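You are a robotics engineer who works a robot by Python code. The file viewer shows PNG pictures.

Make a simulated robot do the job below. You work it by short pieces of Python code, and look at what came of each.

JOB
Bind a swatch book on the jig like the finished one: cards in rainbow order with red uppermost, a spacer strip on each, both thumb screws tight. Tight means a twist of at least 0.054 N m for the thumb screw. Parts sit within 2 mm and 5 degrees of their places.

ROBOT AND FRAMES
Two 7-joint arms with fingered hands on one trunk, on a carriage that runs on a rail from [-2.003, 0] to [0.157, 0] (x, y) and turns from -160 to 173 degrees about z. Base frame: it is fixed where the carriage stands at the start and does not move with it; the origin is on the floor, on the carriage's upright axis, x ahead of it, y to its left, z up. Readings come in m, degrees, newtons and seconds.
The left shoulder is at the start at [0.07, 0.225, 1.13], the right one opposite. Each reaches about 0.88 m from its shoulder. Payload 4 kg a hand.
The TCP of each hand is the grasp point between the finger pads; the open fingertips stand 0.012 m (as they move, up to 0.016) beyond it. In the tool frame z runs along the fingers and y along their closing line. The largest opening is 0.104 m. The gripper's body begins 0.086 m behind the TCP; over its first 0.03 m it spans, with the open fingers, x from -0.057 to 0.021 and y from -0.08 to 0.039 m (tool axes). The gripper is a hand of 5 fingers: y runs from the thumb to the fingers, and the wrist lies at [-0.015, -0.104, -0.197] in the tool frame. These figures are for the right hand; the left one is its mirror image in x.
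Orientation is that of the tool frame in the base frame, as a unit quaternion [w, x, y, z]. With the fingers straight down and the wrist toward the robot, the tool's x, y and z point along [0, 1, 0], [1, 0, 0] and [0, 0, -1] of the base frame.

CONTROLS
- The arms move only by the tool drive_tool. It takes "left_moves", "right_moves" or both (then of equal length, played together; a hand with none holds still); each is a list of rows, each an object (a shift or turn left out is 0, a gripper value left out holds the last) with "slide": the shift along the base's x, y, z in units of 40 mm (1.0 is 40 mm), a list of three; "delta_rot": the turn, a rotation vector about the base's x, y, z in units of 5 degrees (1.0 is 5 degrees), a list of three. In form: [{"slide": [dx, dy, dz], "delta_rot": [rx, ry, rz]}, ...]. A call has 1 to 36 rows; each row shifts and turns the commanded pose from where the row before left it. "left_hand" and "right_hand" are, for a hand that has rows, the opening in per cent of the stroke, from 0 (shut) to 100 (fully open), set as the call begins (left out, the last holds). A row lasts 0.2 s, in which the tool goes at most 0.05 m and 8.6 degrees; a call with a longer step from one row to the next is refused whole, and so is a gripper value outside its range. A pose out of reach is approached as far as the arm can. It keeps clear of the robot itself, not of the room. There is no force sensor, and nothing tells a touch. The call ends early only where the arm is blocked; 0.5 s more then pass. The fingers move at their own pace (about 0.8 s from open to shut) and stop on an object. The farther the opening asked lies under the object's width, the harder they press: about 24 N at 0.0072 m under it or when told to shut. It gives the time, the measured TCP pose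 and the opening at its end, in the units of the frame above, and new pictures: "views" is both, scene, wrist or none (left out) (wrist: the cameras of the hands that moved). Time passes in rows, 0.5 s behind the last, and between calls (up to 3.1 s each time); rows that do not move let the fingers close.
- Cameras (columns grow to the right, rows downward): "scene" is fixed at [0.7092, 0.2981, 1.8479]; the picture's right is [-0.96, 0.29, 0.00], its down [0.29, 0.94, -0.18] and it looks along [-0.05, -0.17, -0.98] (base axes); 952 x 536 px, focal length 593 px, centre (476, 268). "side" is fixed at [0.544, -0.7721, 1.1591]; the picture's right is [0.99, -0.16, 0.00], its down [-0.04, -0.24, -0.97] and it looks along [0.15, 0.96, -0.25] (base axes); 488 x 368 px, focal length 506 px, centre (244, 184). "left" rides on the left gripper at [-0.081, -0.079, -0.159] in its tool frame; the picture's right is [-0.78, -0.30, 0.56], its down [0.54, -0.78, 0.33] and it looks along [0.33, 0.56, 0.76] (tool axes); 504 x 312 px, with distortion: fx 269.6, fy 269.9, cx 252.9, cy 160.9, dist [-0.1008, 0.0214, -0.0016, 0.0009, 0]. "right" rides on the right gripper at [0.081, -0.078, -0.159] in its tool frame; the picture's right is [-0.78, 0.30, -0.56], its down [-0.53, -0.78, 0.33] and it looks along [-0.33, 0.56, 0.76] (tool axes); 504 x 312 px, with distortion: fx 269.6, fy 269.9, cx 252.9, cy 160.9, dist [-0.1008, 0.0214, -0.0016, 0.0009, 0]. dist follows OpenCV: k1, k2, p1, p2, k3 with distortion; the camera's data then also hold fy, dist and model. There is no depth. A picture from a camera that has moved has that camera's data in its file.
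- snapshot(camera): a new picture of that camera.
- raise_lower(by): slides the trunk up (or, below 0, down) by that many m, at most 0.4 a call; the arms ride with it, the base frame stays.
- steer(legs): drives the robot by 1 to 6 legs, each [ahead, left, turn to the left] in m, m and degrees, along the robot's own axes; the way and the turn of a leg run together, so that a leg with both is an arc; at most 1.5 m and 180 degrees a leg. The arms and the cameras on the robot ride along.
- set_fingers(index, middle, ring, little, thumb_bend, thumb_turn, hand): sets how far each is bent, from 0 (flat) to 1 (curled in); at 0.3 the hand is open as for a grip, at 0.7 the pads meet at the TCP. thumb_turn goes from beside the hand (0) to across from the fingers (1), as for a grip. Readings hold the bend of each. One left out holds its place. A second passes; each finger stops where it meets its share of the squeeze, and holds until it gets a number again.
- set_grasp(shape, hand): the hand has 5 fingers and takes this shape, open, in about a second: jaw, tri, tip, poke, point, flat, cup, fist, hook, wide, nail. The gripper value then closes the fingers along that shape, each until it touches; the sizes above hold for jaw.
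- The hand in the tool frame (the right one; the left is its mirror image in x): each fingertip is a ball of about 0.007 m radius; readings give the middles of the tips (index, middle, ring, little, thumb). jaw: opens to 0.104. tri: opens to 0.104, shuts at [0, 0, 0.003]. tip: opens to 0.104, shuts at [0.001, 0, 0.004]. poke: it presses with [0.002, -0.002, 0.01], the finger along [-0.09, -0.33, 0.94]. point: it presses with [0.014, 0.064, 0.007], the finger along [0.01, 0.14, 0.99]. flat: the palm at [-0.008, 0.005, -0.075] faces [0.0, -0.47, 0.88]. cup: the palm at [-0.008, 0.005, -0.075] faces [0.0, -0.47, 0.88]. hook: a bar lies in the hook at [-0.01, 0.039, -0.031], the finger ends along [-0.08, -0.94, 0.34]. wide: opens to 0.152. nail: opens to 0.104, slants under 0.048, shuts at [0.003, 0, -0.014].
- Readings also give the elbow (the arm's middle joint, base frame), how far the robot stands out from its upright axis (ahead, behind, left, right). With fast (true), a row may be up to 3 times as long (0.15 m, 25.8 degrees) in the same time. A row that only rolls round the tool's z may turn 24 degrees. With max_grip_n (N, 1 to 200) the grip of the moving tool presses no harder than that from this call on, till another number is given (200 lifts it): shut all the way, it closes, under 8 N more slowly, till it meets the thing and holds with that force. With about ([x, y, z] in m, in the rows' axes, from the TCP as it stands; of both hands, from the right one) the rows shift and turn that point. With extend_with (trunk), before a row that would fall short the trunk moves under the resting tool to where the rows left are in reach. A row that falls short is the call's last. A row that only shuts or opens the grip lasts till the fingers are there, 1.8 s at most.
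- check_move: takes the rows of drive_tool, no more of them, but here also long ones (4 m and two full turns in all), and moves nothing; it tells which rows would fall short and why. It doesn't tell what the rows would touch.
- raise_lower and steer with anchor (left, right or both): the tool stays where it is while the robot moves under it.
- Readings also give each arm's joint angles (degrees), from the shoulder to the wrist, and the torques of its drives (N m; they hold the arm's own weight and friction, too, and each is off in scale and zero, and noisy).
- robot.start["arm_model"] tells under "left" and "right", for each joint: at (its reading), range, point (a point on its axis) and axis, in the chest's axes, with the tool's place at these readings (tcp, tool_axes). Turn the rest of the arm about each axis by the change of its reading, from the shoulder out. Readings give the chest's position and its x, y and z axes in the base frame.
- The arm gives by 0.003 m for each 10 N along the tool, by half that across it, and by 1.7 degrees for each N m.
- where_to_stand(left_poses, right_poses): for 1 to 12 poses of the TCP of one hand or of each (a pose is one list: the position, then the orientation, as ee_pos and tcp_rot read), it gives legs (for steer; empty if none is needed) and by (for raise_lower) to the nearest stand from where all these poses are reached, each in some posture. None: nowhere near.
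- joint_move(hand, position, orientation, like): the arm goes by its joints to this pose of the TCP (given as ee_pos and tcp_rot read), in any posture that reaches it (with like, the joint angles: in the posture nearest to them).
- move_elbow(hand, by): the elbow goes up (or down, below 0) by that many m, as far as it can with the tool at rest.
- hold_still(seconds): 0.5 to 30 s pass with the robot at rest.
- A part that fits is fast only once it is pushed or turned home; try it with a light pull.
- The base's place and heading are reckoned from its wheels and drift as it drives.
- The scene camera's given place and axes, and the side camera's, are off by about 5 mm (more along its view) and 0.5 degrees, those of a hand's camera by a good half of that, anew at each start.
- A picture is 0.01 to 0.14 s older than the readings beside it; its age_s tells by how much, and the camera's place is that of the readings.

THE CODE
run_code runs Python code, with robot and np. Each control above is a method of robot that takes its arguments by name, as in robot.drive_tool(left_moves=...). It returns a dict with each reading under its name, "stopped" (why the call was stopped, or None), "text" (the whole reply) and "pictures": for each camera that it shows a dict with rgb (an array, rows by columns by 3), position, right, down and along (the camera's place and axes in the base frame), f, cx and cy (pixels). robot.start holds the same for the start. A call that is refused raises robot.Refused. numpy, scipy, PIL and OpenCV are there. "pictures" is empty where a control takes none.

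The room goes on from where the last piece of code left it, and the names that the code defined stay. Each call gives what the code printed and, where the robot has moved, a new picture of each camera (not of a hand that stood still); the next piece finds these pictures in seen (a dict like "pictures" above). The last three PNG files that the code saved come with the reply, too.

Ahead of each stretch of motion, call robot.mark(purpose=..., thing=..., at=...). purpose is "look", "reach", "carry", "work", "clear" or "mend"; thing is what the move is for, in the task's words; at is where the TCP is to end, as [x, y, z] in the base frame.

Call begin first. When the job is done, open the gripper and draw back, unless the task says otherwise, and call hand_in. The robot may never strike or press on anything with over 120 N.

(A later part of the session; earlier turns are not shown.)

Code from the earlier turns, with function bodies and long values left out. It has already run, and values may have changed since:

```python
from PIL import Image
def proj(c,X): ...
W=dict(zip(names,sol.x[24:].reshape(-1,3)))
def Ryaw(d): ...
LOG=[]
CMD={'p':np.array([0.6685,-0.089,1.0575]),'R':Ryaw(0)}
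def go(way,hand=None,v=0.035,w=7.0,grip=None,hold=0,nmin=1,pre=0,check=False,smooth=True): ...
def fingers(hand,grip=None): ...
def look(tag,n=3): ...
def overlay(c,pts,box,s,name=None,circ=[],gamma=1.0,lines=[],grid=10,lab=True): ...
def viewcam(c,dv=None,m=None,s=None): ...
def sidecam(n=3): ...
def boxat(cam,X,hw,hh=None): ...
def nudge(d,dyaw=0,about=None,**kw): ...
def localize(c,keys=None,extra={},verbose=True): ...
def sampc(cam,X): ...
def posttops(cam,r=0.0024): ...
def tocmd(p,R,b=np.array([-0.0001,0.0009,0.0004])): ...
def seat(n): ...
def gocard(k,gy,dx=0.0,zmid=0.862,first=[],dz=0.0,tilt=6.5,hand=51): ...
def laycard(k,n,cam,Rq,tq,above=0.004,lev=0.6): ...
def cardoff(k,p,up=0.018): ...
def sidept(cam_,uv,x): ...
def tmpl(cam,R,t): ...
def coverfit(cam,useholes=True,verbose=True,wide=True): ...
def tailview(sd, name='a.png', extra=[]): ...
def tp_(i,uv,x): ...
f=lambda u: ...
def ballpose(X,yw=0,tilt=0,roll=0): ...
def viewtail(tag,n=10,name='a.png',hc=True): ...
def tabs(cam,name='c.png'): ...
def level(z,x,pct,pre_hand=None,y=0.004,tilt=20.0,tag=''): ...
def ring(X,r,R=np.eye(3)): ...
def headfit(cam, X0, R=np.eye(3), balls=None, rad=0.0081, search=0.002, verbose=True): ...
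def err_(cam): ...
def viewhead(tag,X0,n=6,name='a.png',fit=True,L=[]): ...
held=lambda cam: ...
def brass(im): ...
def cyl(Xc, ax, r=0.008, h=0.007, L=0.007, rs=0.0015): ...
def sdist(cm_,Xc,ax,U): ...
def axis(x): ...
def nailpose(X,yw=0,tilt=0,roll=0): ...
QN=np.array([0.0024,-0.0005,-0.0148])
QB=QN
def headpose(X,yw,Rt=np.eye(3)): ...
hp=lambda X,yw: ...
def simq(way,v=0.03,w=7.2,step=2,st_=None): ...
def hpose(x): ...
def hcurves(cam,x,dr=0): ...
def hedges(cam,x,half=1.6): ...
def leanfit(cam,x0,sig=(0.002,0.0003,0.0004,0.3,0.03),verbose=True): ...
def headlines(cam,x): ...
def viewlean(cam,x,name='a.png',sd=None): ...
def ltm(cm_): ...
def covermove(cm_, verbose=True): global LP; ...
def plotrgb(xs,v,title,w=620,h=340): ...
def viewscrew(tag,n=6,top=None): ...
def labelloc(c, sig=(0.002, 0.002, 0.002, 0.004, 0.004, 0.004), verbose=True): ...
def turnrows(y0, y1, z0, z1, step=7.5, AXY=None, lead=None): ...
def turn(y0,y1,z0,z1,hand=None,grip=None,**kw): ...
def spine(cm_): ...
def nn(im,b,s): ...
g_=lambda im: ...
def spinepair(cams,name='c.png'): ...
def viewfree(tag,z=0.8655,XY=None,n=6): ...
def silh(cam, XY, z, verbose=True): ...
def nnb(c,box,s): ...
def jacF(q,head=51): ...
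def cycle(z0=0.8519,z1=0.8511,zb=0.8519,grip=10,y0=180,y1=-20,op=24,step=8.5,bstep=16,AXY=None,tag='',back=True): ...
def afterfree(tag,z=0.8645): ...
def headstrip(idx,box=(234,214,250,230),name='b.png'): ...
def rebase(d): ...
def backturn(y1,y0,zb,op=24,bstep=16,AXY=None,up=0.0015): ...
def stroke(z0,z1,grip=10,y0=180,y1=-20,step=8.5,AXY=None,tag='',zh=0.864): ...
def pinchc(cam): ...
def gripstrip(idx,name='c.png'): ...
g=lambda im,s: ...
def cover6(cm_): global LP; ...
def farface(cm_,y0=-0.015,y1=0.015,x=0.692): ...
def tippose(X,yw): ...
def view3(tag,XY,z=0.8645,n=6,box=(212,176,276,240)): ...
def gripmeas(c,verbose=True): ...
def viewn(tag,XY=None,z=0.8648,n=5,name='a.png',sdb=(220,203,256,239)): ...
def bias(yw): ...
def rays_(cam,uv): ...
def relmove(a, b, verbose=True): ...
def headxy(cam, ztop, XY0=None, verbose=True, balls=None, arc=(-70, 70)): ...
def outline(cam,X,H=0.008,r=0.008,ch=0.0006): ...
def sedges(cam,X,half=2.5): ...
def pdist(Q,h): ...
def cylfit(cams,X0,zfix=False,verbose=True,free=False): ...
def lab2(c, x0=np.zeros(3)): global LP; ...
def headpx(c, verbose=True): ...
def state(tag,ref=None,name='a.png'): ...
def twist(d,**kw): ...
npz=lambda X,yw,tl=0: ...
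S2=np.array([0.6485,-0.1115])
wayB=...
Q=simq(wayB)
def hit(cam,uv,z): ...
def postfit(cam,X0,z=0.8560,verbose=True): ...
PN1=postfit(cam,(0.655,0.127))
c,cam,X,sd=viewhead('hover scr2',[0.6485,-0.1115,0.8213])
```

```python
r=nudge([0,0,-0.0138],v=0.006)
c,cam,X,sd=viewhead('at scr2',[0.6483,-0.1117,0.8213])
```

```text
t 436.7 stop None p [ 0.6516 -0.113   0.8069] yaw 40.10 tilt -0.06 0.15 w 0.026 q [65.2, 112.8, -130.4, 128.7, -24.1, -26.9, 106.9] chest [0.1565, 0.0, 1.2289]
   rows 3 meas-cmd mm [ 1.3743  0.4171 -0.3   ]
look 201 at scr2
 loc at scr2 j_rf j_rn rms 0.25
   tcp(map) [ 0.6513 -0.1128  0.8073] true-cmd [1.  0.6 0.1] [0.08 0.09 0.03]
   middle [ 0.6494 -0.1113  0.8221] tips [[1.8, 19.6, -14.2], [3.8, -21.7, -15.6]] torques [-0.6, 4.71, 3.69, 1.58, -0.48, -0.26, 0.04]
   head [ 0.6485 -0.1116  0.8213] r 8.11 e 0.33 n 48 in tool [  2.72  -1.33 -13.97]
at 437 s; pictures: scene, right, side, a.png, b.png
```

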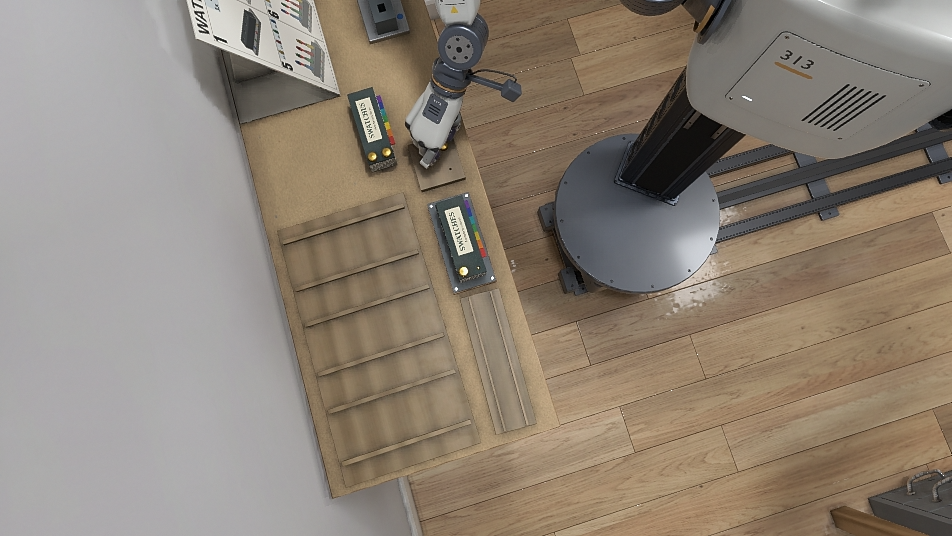

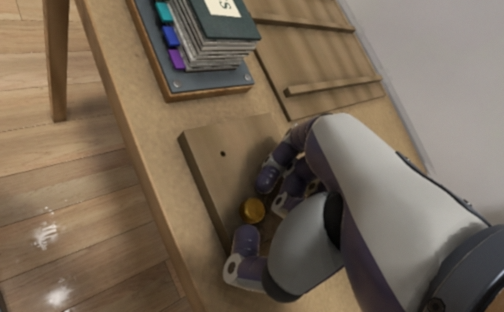

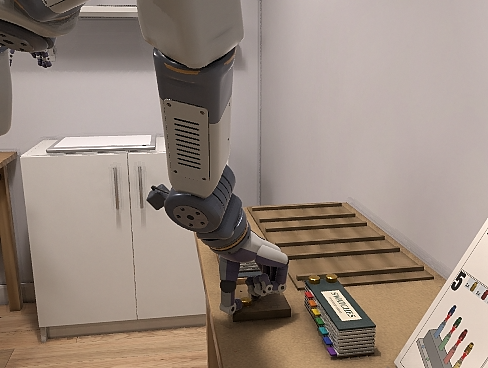

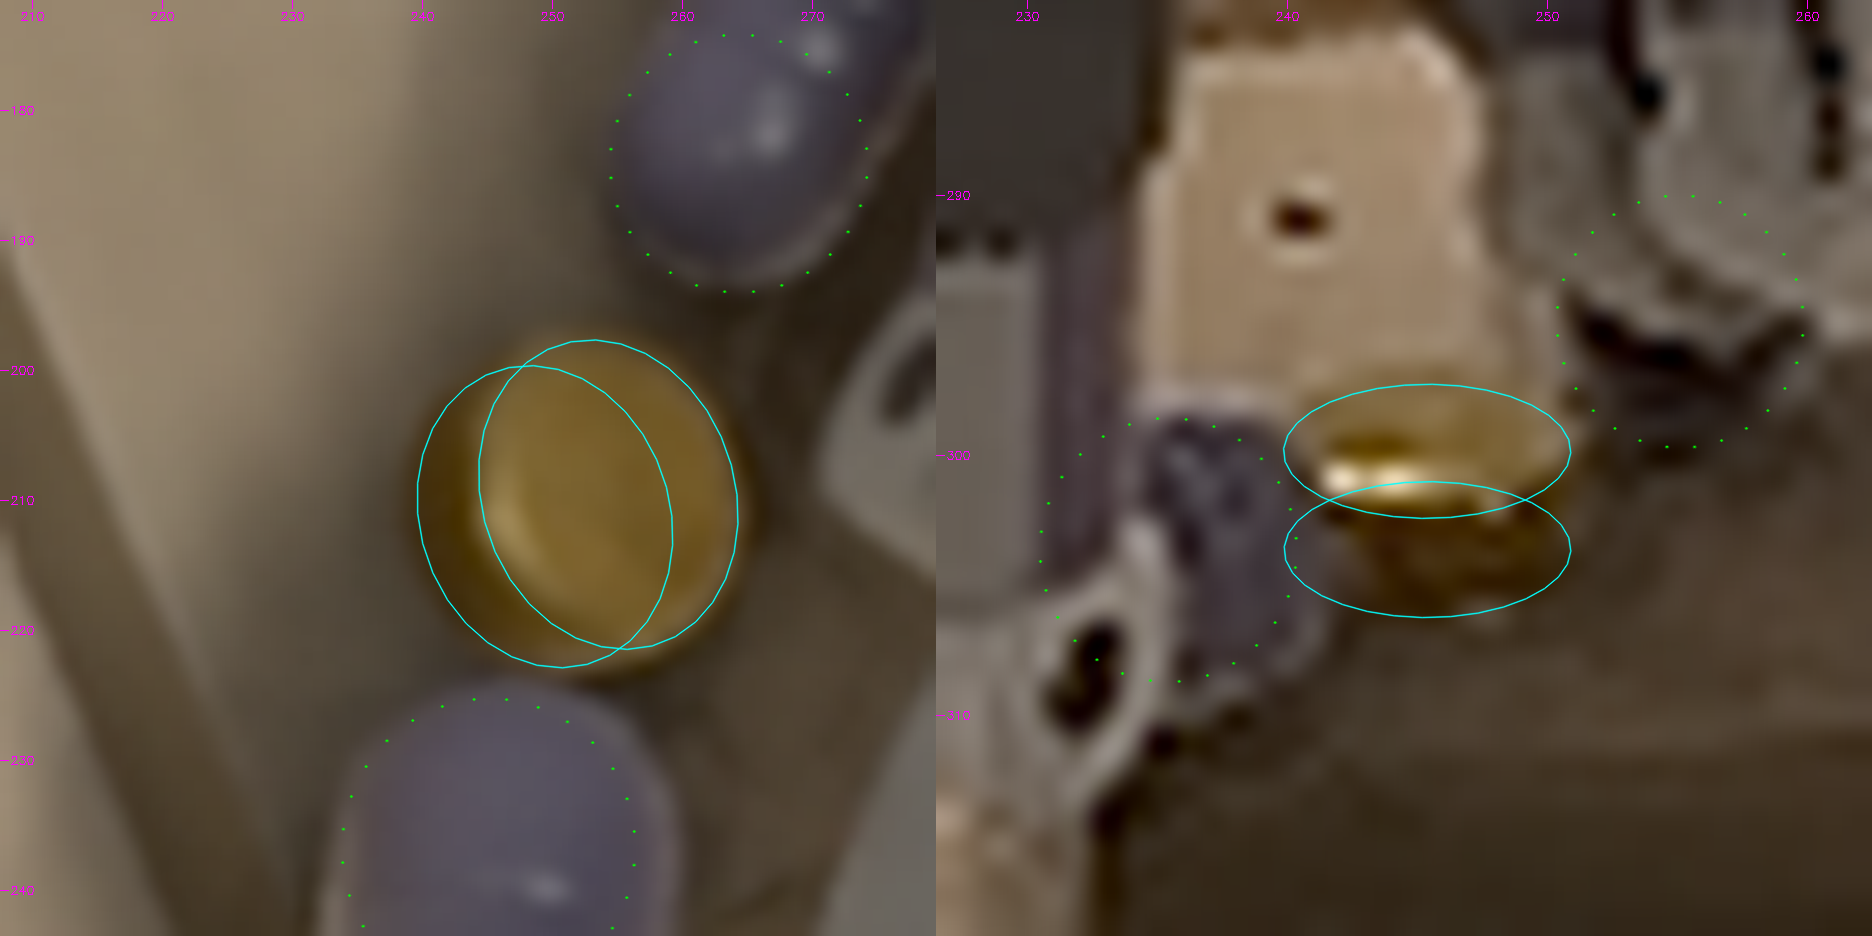

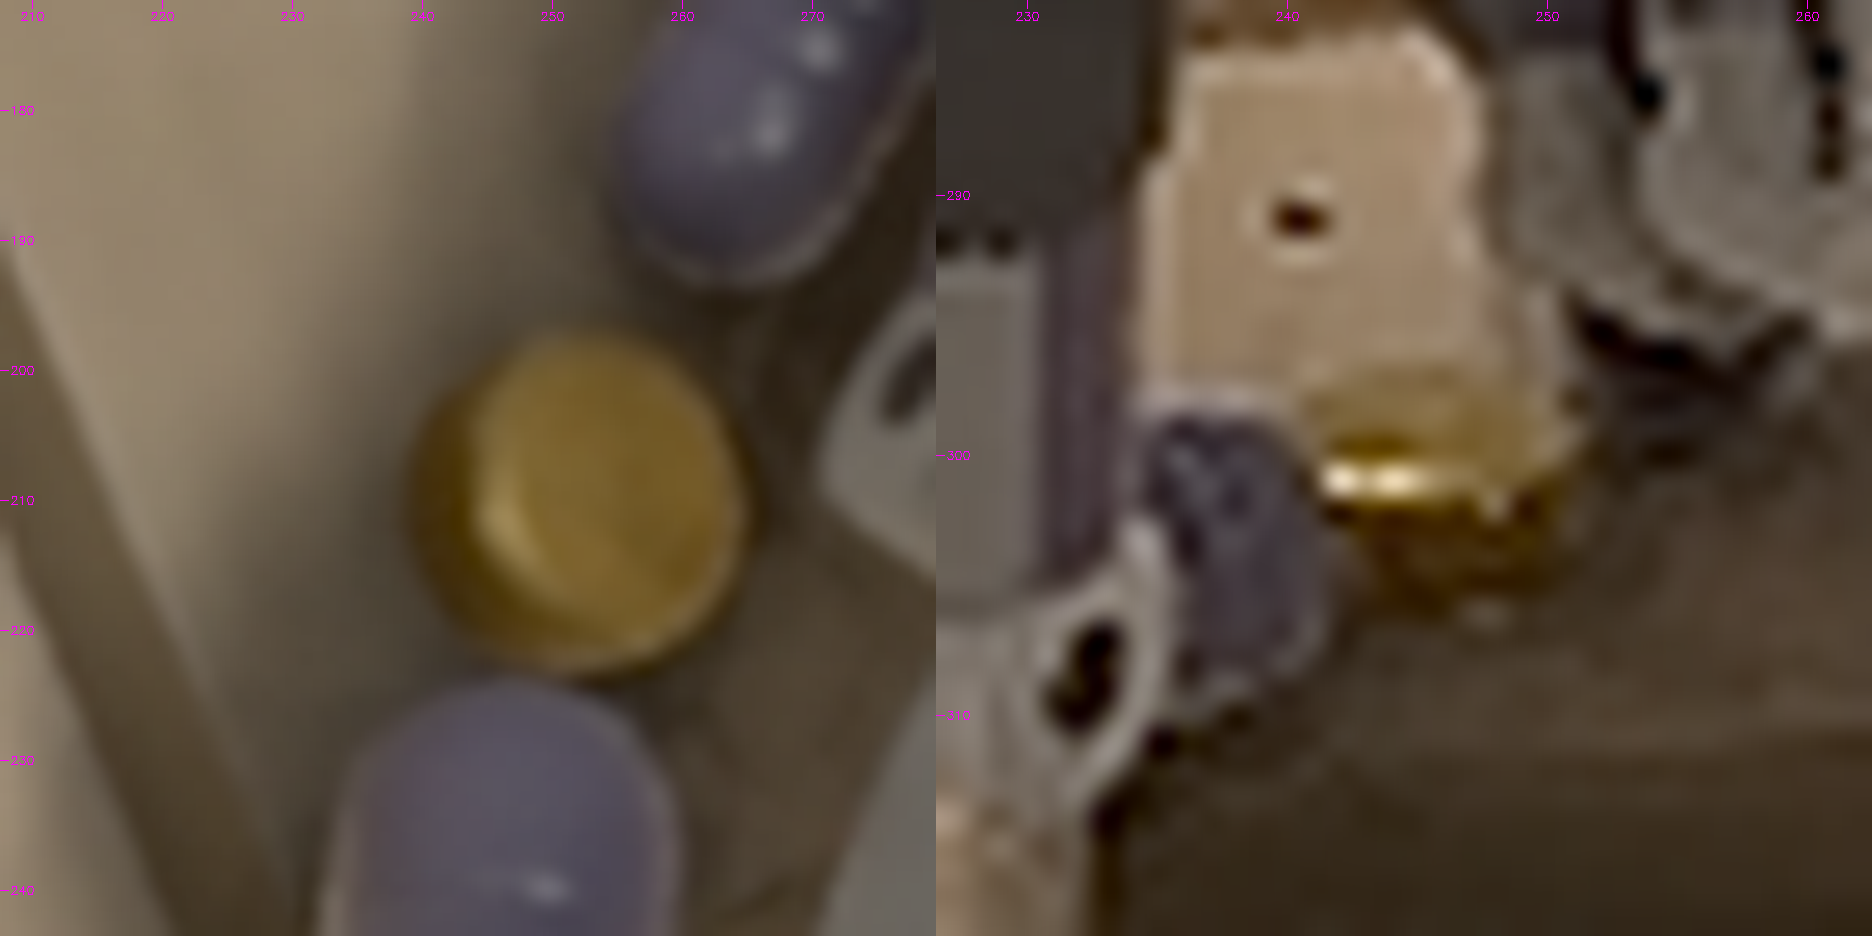

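```python
r=nudge([-0.0001,-0.0004,-0.0011])
r=fingers(0,5)
c,cam,X,sd=viewhead('scr2 gripped',[0.6484,-0.1117,0.8213]); gripmeas(c)
for i in (144,145,146): gripmeas(LOG[i]); headpx(LOG[i])
headpx(c)
```

```text
t 437.1 stop None p [ 0.653  -0.1136  0.8075] yaw 40.10 tilt -0.06 0.15 w 0.026 q [65.4, 112.7, -130.6, 128.5, -24.2, -26.9, 107.1] chest [0.1566, 0.0, 1.2289]
   rows 1 meas-cmd mm [2.8743 0.2171 1.4   ]
t 438.4 stop None p [ 0.6523 -0.1137  0.8069] yaw 40.10 tilt -0.06 0.15 w 0.0122 q [65.4, 112.8, -130.7, 128.5, -24.4, -26.8, 107.1] chest [0.1567, 0.0, 1.2289]
   tips [[0.0037, 0.012, -0.014], [-0.0077, -0.0044, -0.0516], [-0.025, -0.0069, -0.0585], [-0.0362, -0.0077, -0.0662], [0.0034, -0.0151, -0.0148]] [0.74, 0.96, 0.98, 0.99, 0.5, 1.0]
look 202 scr2 gripped
 loc scr2 gripped j_rf rms 0.05
   tcp(map) [ 0.6511 -0.114   0.8063] true-cmd [ 1.  -0.2  0.2] [0.09 0.03 0.07]
   middle [ 0.6492 -0.1125  0.8211] tips [[3.7, 12.0, -14.0], [3.4, -15.1, -14.8]] torques [0.29, 4.24, 4.21, 1.7, -0.27, -0.21, 0.2]
   head [ 0.6478 -0.1113  0.8213] r 8.14 e 0.08 n 25 in tool [  4.26  -0.78 -14.97]
   index 260.46 thumb 249.55 head 253.47 (w 33.5)  twist -10.91  ecc -1.54
   index 260.33 thumb 250.18 head 252.70 (w 31.5)  twist -10.15  ecc -2.55
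   head in tool [  3.1   -1.12 -15.5 ] 42
   index 260.42 thumb 250.01 head 252.70 (w 32.3)  twist -10.41  ecc -2.51
   head in tool [  3.38  -1.46 -15.5 ] 36
   index 260.69 thumb 250.36 head 250.59 (w 30.0)  twist -10.33  ecc -4.93
   head in tool [  3.63  -1.14 -15.5 ] 36
   head in tool [  4.27  -0.98 -15.5 ] 38
at 438 s; pictures: scene, right, side, a.png, b.png
```

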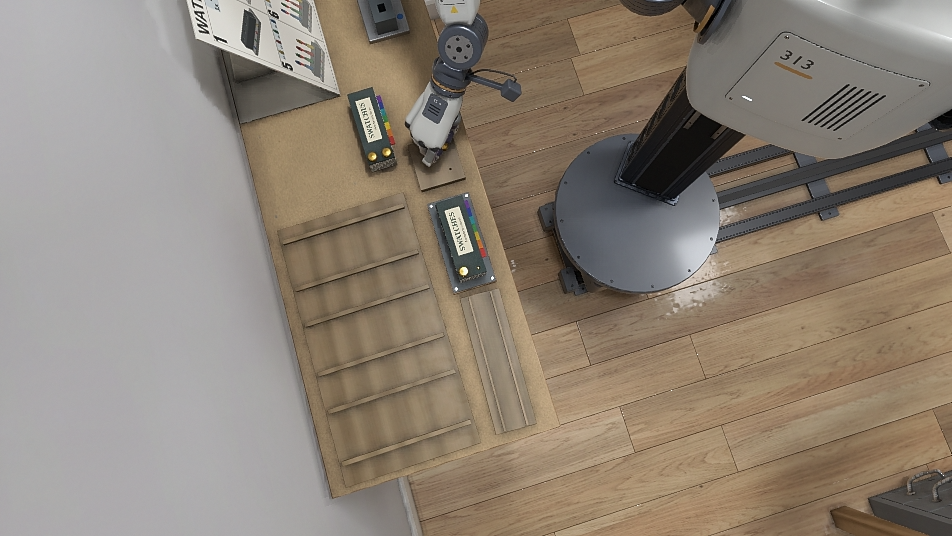

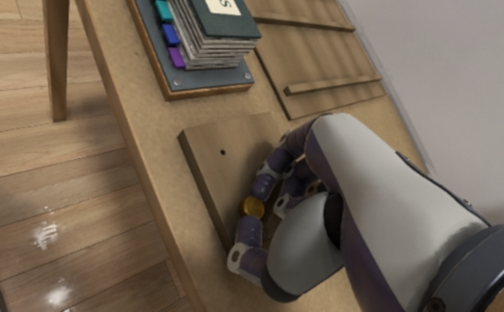

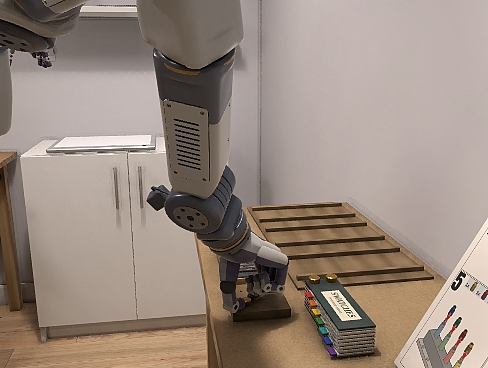

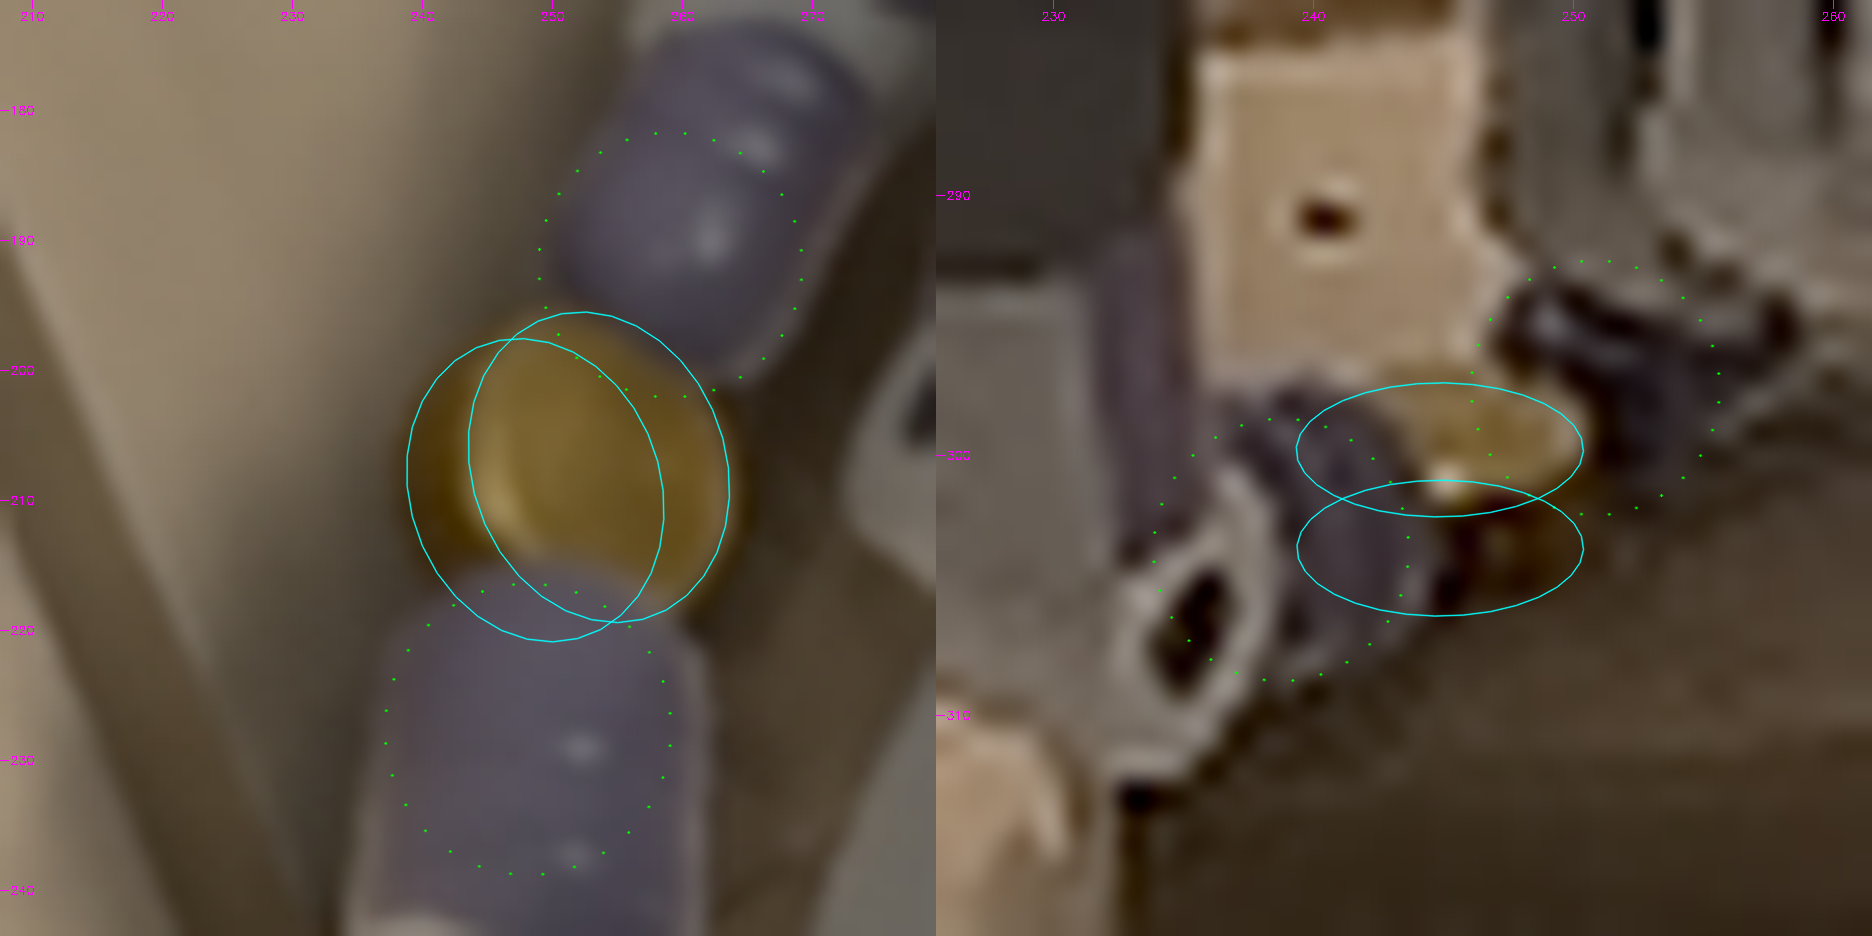

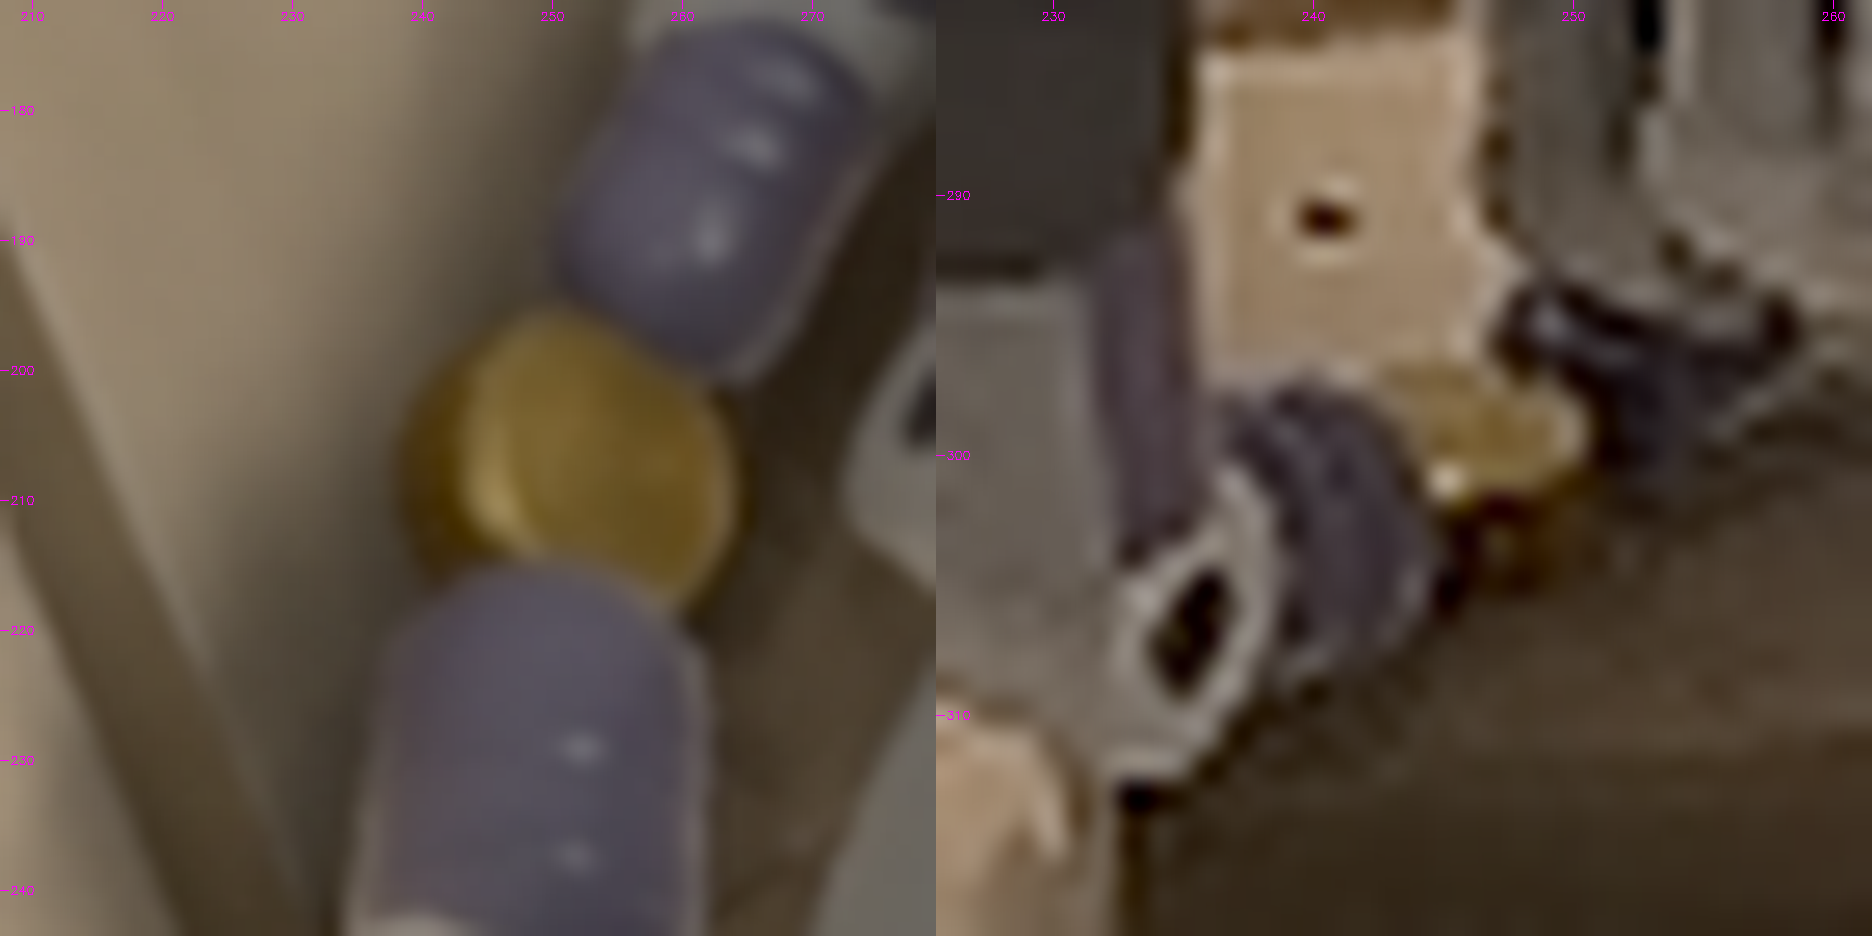

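```python
robot.mark(purpose='carry',thing='thumb screw',at=[0.657,0.130,0.852])
r=nudge([0,0.0003,0.017],v=0.006)
c,cam,X,sd=viewhead('scr2 up 17',lambda cam:cam['tp']+cam['tR']@np.array([0.004,-0.0008,-0.015])); gripmeas(c); headpx(c)
```

```text
t 439.7 stop None p [ 0.6501 -0.114   0.8246] yaw 40.10 tilt -0.06 0.15 w 0.0114 q [61.9, 115.1, -125.8, 131.0, -21.0, -26.0, 104.3] chest [0.1566, -0.0001, 1.2289]
   rows 4 meas-cmd mm [-0.0257 -0.4829  1.5   ]
look 203 scr2 up 17
 loc scr2 up 17  rms 0.00
   tcp(map) [ 0.6504 -0.1134  0.8243] true-cmd [0.3 0.2 1.2] [ 0.12 -0.    0.02]
   middle [ 0.6485 -0.1119  0.8391] tips [[3.7, 12.0, -14.0], [3.4, -15.1, -14.8]] torques [-1.6, 5.89, 4.39, 1.51, -0.21, -0.16, 0.03]
   head [ 0.6472 -0.1103  0.8393] r 8.08 e 0.25 n 25 in tool [  4.4   -0.49 -15.  ]
   index 260.57 thumb 250.31 head 251.07 (w 32.5)  twist -10.26  ecc -4.37
   head in tool [  4.39  -1.07 -15.5 ] 36
at 440 s; pictures: scene, right, side, a.png, b.png
```

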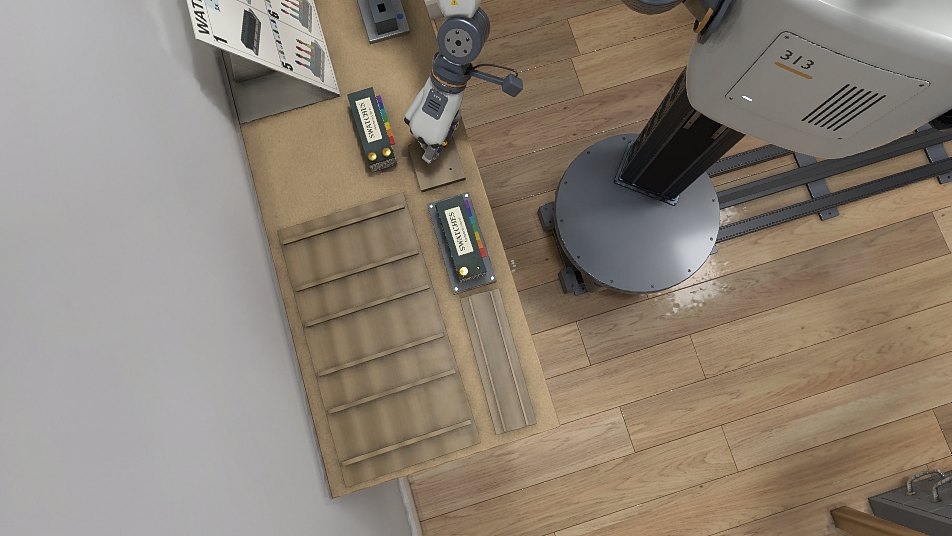

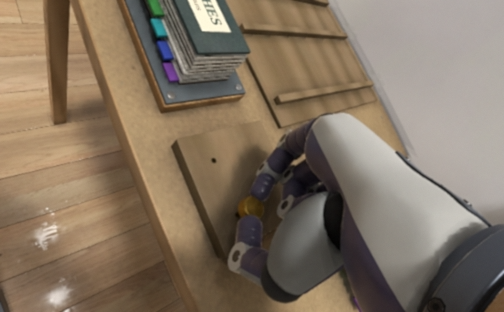

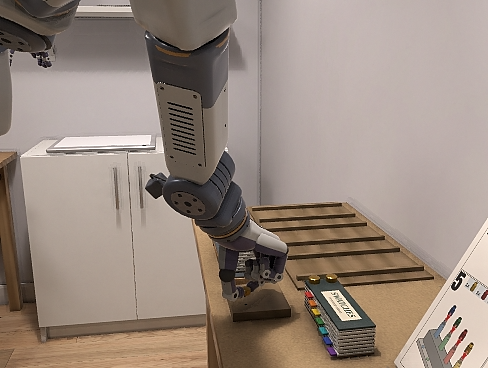

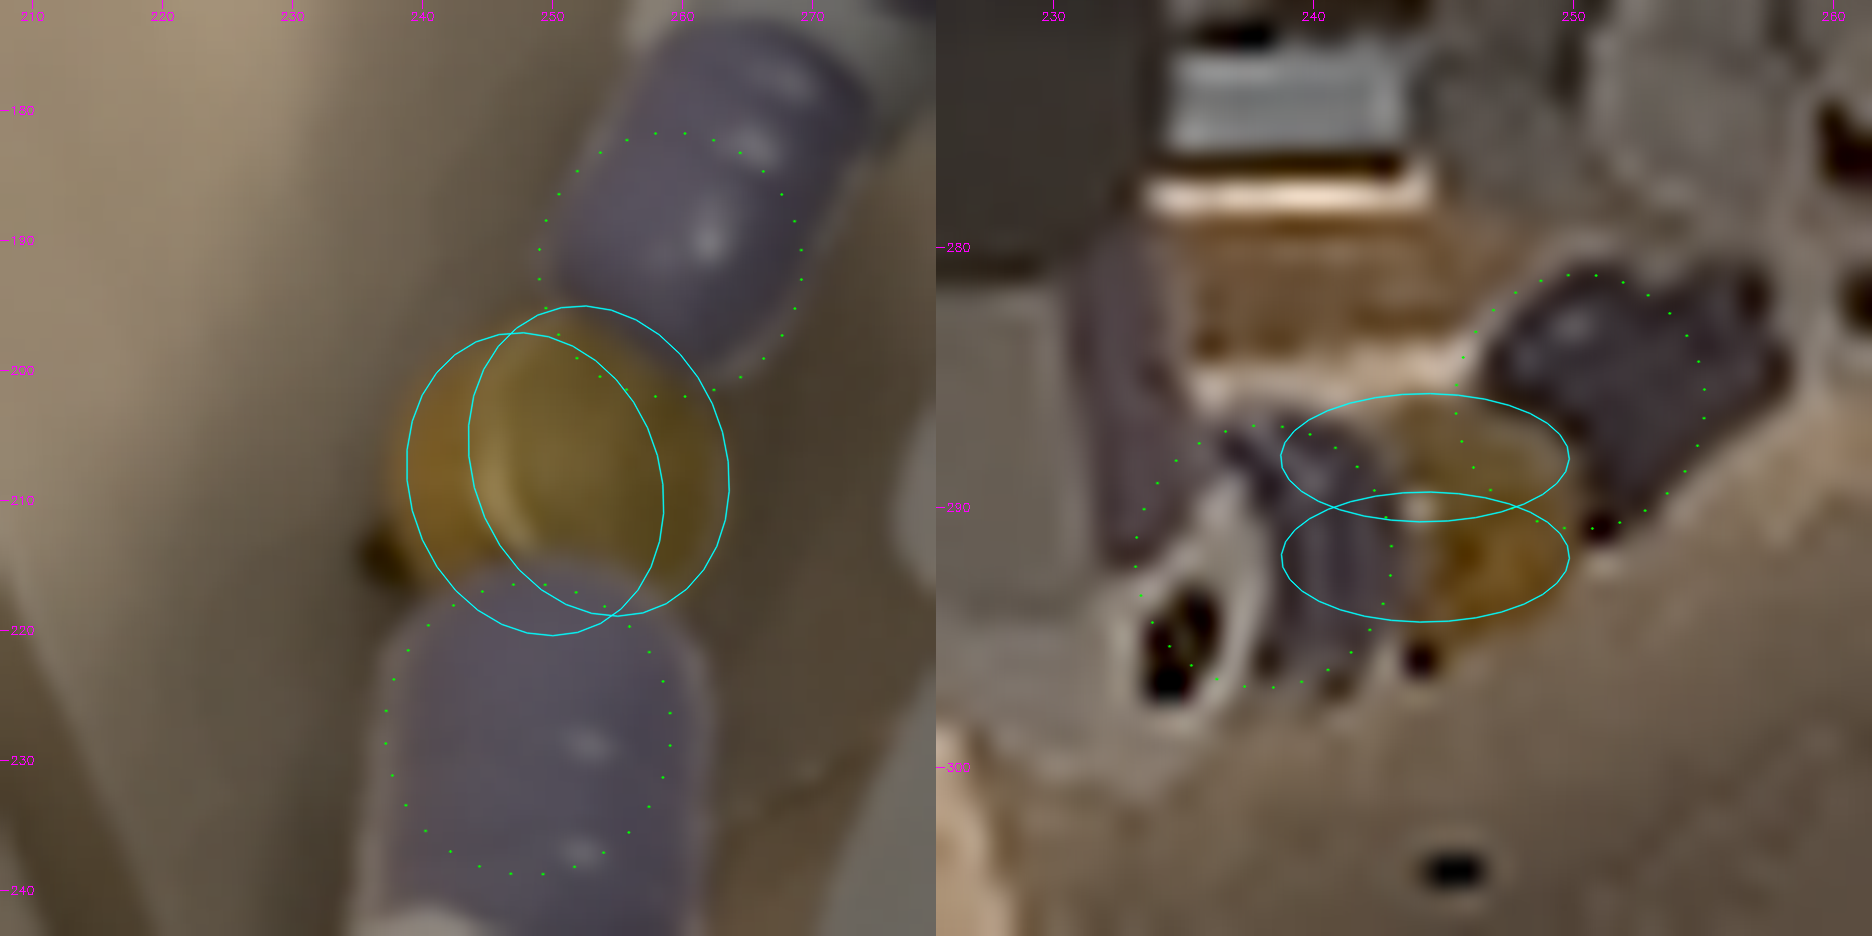

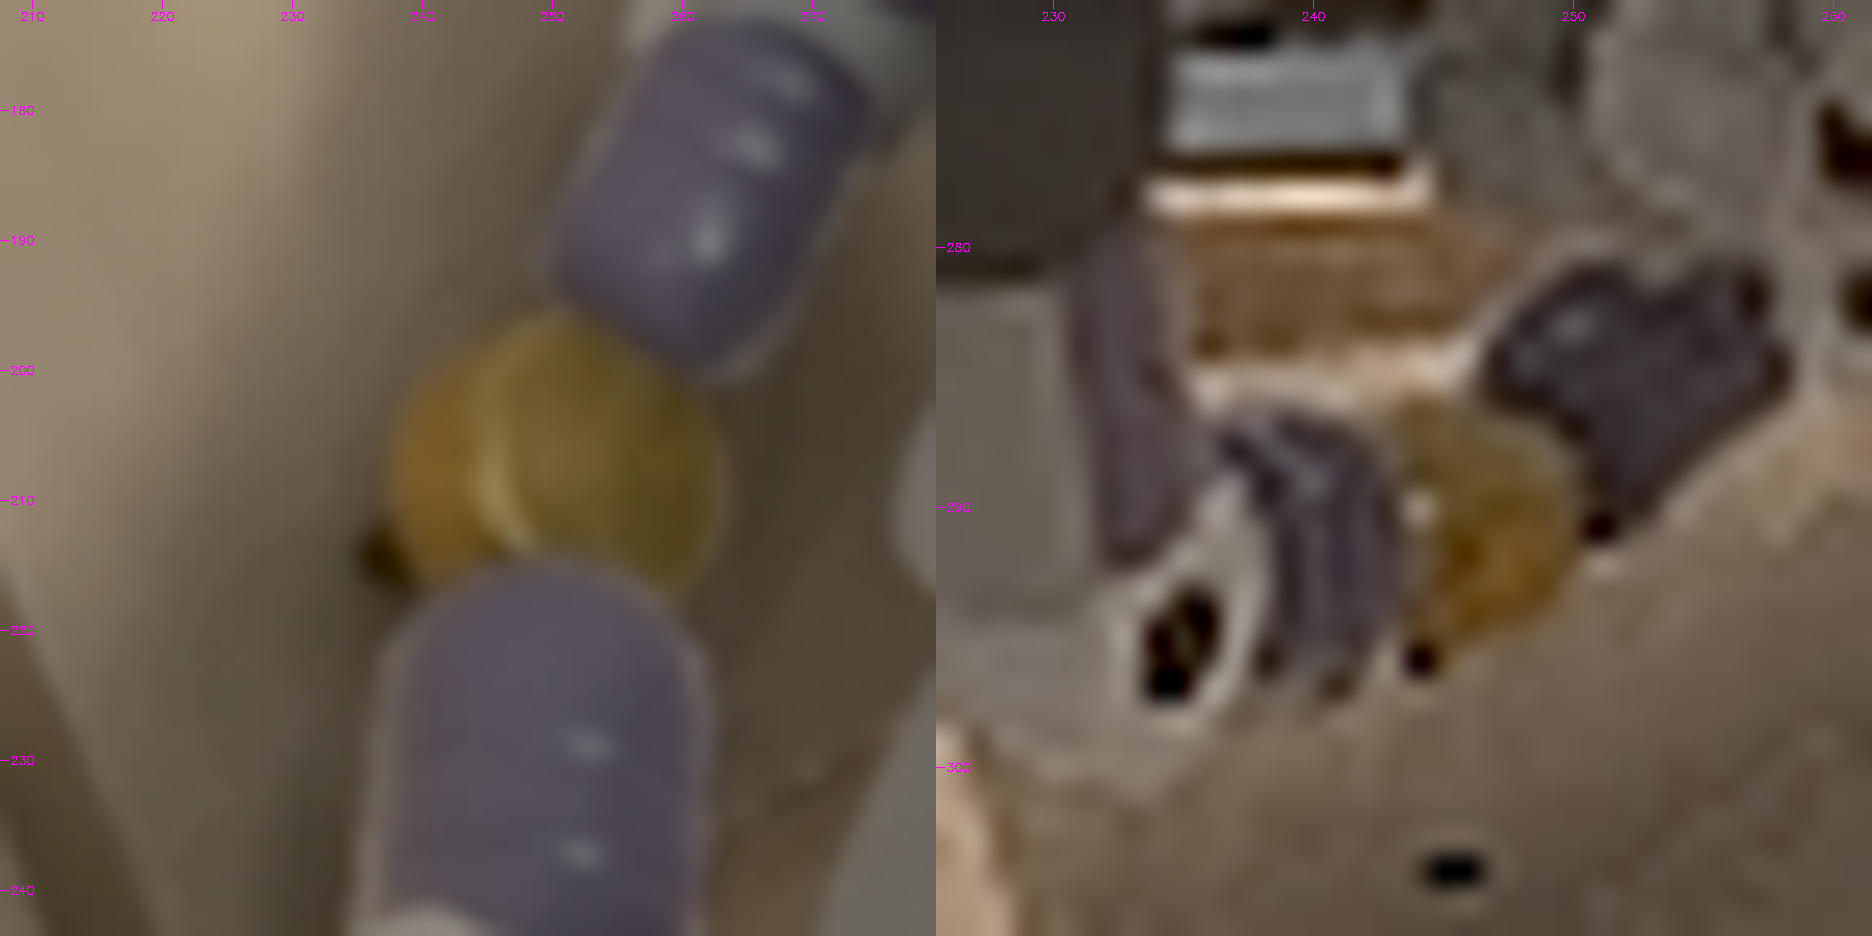

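```python
c203=c; cam203=cam; sd203=sd
ims=[]
for cc in (LOG[146],LOG[202],LOG[203]):
    k=viewcam(cc); ims.append(overlay(k,{},(228,186,270,228),15,None,gamma=0.6))
print(proj(cam,np.array([[0.6484,-0.1117,0.8135]])), proj(viewcam(LOG[146]),np.array([[0.6486,-0.0677,0.8135]])))
Image.fromarray(np.hstack(ims)).save('a.png')
```

```text
[[236.3287 214.9793]] [[237.9305 218.0843]]
at 440 s; pictures: a.png
```

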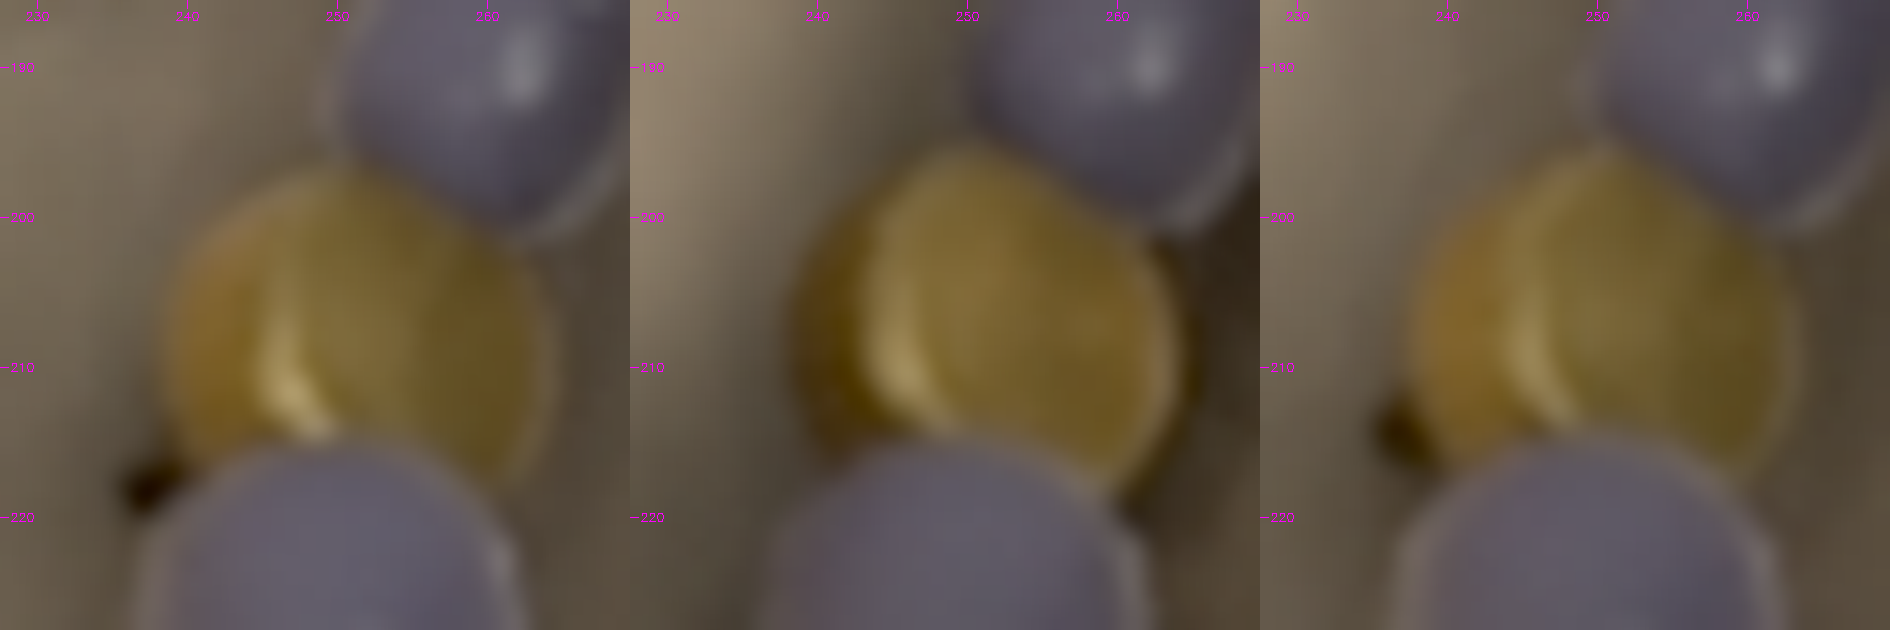

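```python
HTOP2=np.array([0.0039,-0.0006,-0.0150]); TIP2=HTOP2+[0,0,0.0119]
def hp2(X,yw,b=np.array([0.0002,0.0006,0.0006])):
    R=Ryaw(yw); return tocmd(np.array(X)-R@HTOP2,R,b)
wayC=[hp2([0.649,-0.104,0.860],40),hp2([0.651,-0.065,0.883],40),hp2([0.654,0.012,0.887],46),hp2([0.656,0.085,0.885],68),hp2([0.656,0.122,0.883],105),hp2([0.6553,0.134,0.878],141)]
Q=simq(wayC); print(Q.round()[::3])
r=go(wayC,v=0.03,w=7.2)
def viewpost(tag,XY,name='a.png',n=6,fit=True):
    c=look(tag,n=n); cam=localize(c); sd=sidecam(10); c['sd']=sd; t=headpx(c); gripmeas(c)
    X=cam['tp']+cam['tR']@HTOP2; T=cam['tp']+cam['tR']@TIP2; print('   head top',np.round(X,4),'tip',np.round(T,4),'torques',c['r']['right_joint torques'])
    P=postfit(cam,XY) if fit else np.array(XY); P3=np.array([P[0],P[1],0.8563]); print('   tip-post mm',np.round(1000*(T-P3),2))
    LL=[ring(X-[0,0,0.0006],0.0079),ring(X-[0,0,0.0076],0.008),ring(P3,0.0025),ring(T,0.0013)]
    a=overlay(cam,{},(215,178,277,240),15,None,gamma=0.65,lines=LL); bx=boxat(sd,P3+[0.003,0,0.008],18); b=overlay(sd,{},bx,26,None,gamma=0.7,lines=LL,lab=False); Image.fromarray(np.hstack([a[:930],b[:930]])).save(name)
    a=overlay(cam,{},(215,178,277,240),15,None,gamma=0.65); b=overlay(sd,{},bx,26,None,gamma=0.7); Image.fromarray(np.hstack([a[:930],b[:930]])).save('b.png')
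    return c,cam,sd,P,T
c,cam,sd,P,T=viewpost('scr2 near post',PN1)
```

```text
22 rows; max step [ 4.  4.  7.  3. 12.  5. 15.] q6 min 26.0 end [ 56.  73. -79. 103. 114. -57. -77.] elbow [ 0.686 -0.213  1.168]
[[  60.  116. -123.  132.  -19.  -26.  103.]
 [  50.  111. -105.  139.   -1.  -35.   94.]
 [  49.  100.  -94.  137.   13.  -40.   80.]
 [  50.   92.  -86.  130.   35.  -31.   48.]
 [  52.   88.  -84.  123.   67.  -27.    5.]
 [  54.   84.  -82.  116.   96.  -33.  -36.]
 [  55.   78.  -80.  108.  110.  -46.  -62.]
 [  56.   73.  -79.  103.  114.  -57.  -77.]]
t 444.4 stop None p [0.6579 0.1386 0.8626] yaw 140.82 tilt -0.40 0.32 w 0.0114 q [53.7, 72.9, -76.4, 102.0, 113.7, -57.3, -76.9] chest [0.1557, 0.0015, 1.2317]
   rows 22 meas-cmd mm [0.8119 1.7915 0.2   ]
look 204 scr2 near post
 loc scr2 near post j_ln rms 0.04
   tcp(map) [0.6581 0.1375 0.863 ] true-cmd [1.  0.7 0.6] [ 0.02  0.36 -0.12]
   head in tool [  4.56  -1.17 -15.5 ] 37
   index 260.40 thumb 248.76 head 250.49 (w 25.8)  twist -11.63  ecc -4.09
   head top [0.6562 0.1341 0.878 ] tip [0.6561 0.1341 0.8661] torques [9.36, 6.04, 9.12, 0.43, 0.73, 0.07, 0.13]
   post [0.655  0.1264] r 2.84
   tip-post mm [1.05 7.73 9.77]
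at 444 s; pictures: scene, right, side, a.png, b.png
```

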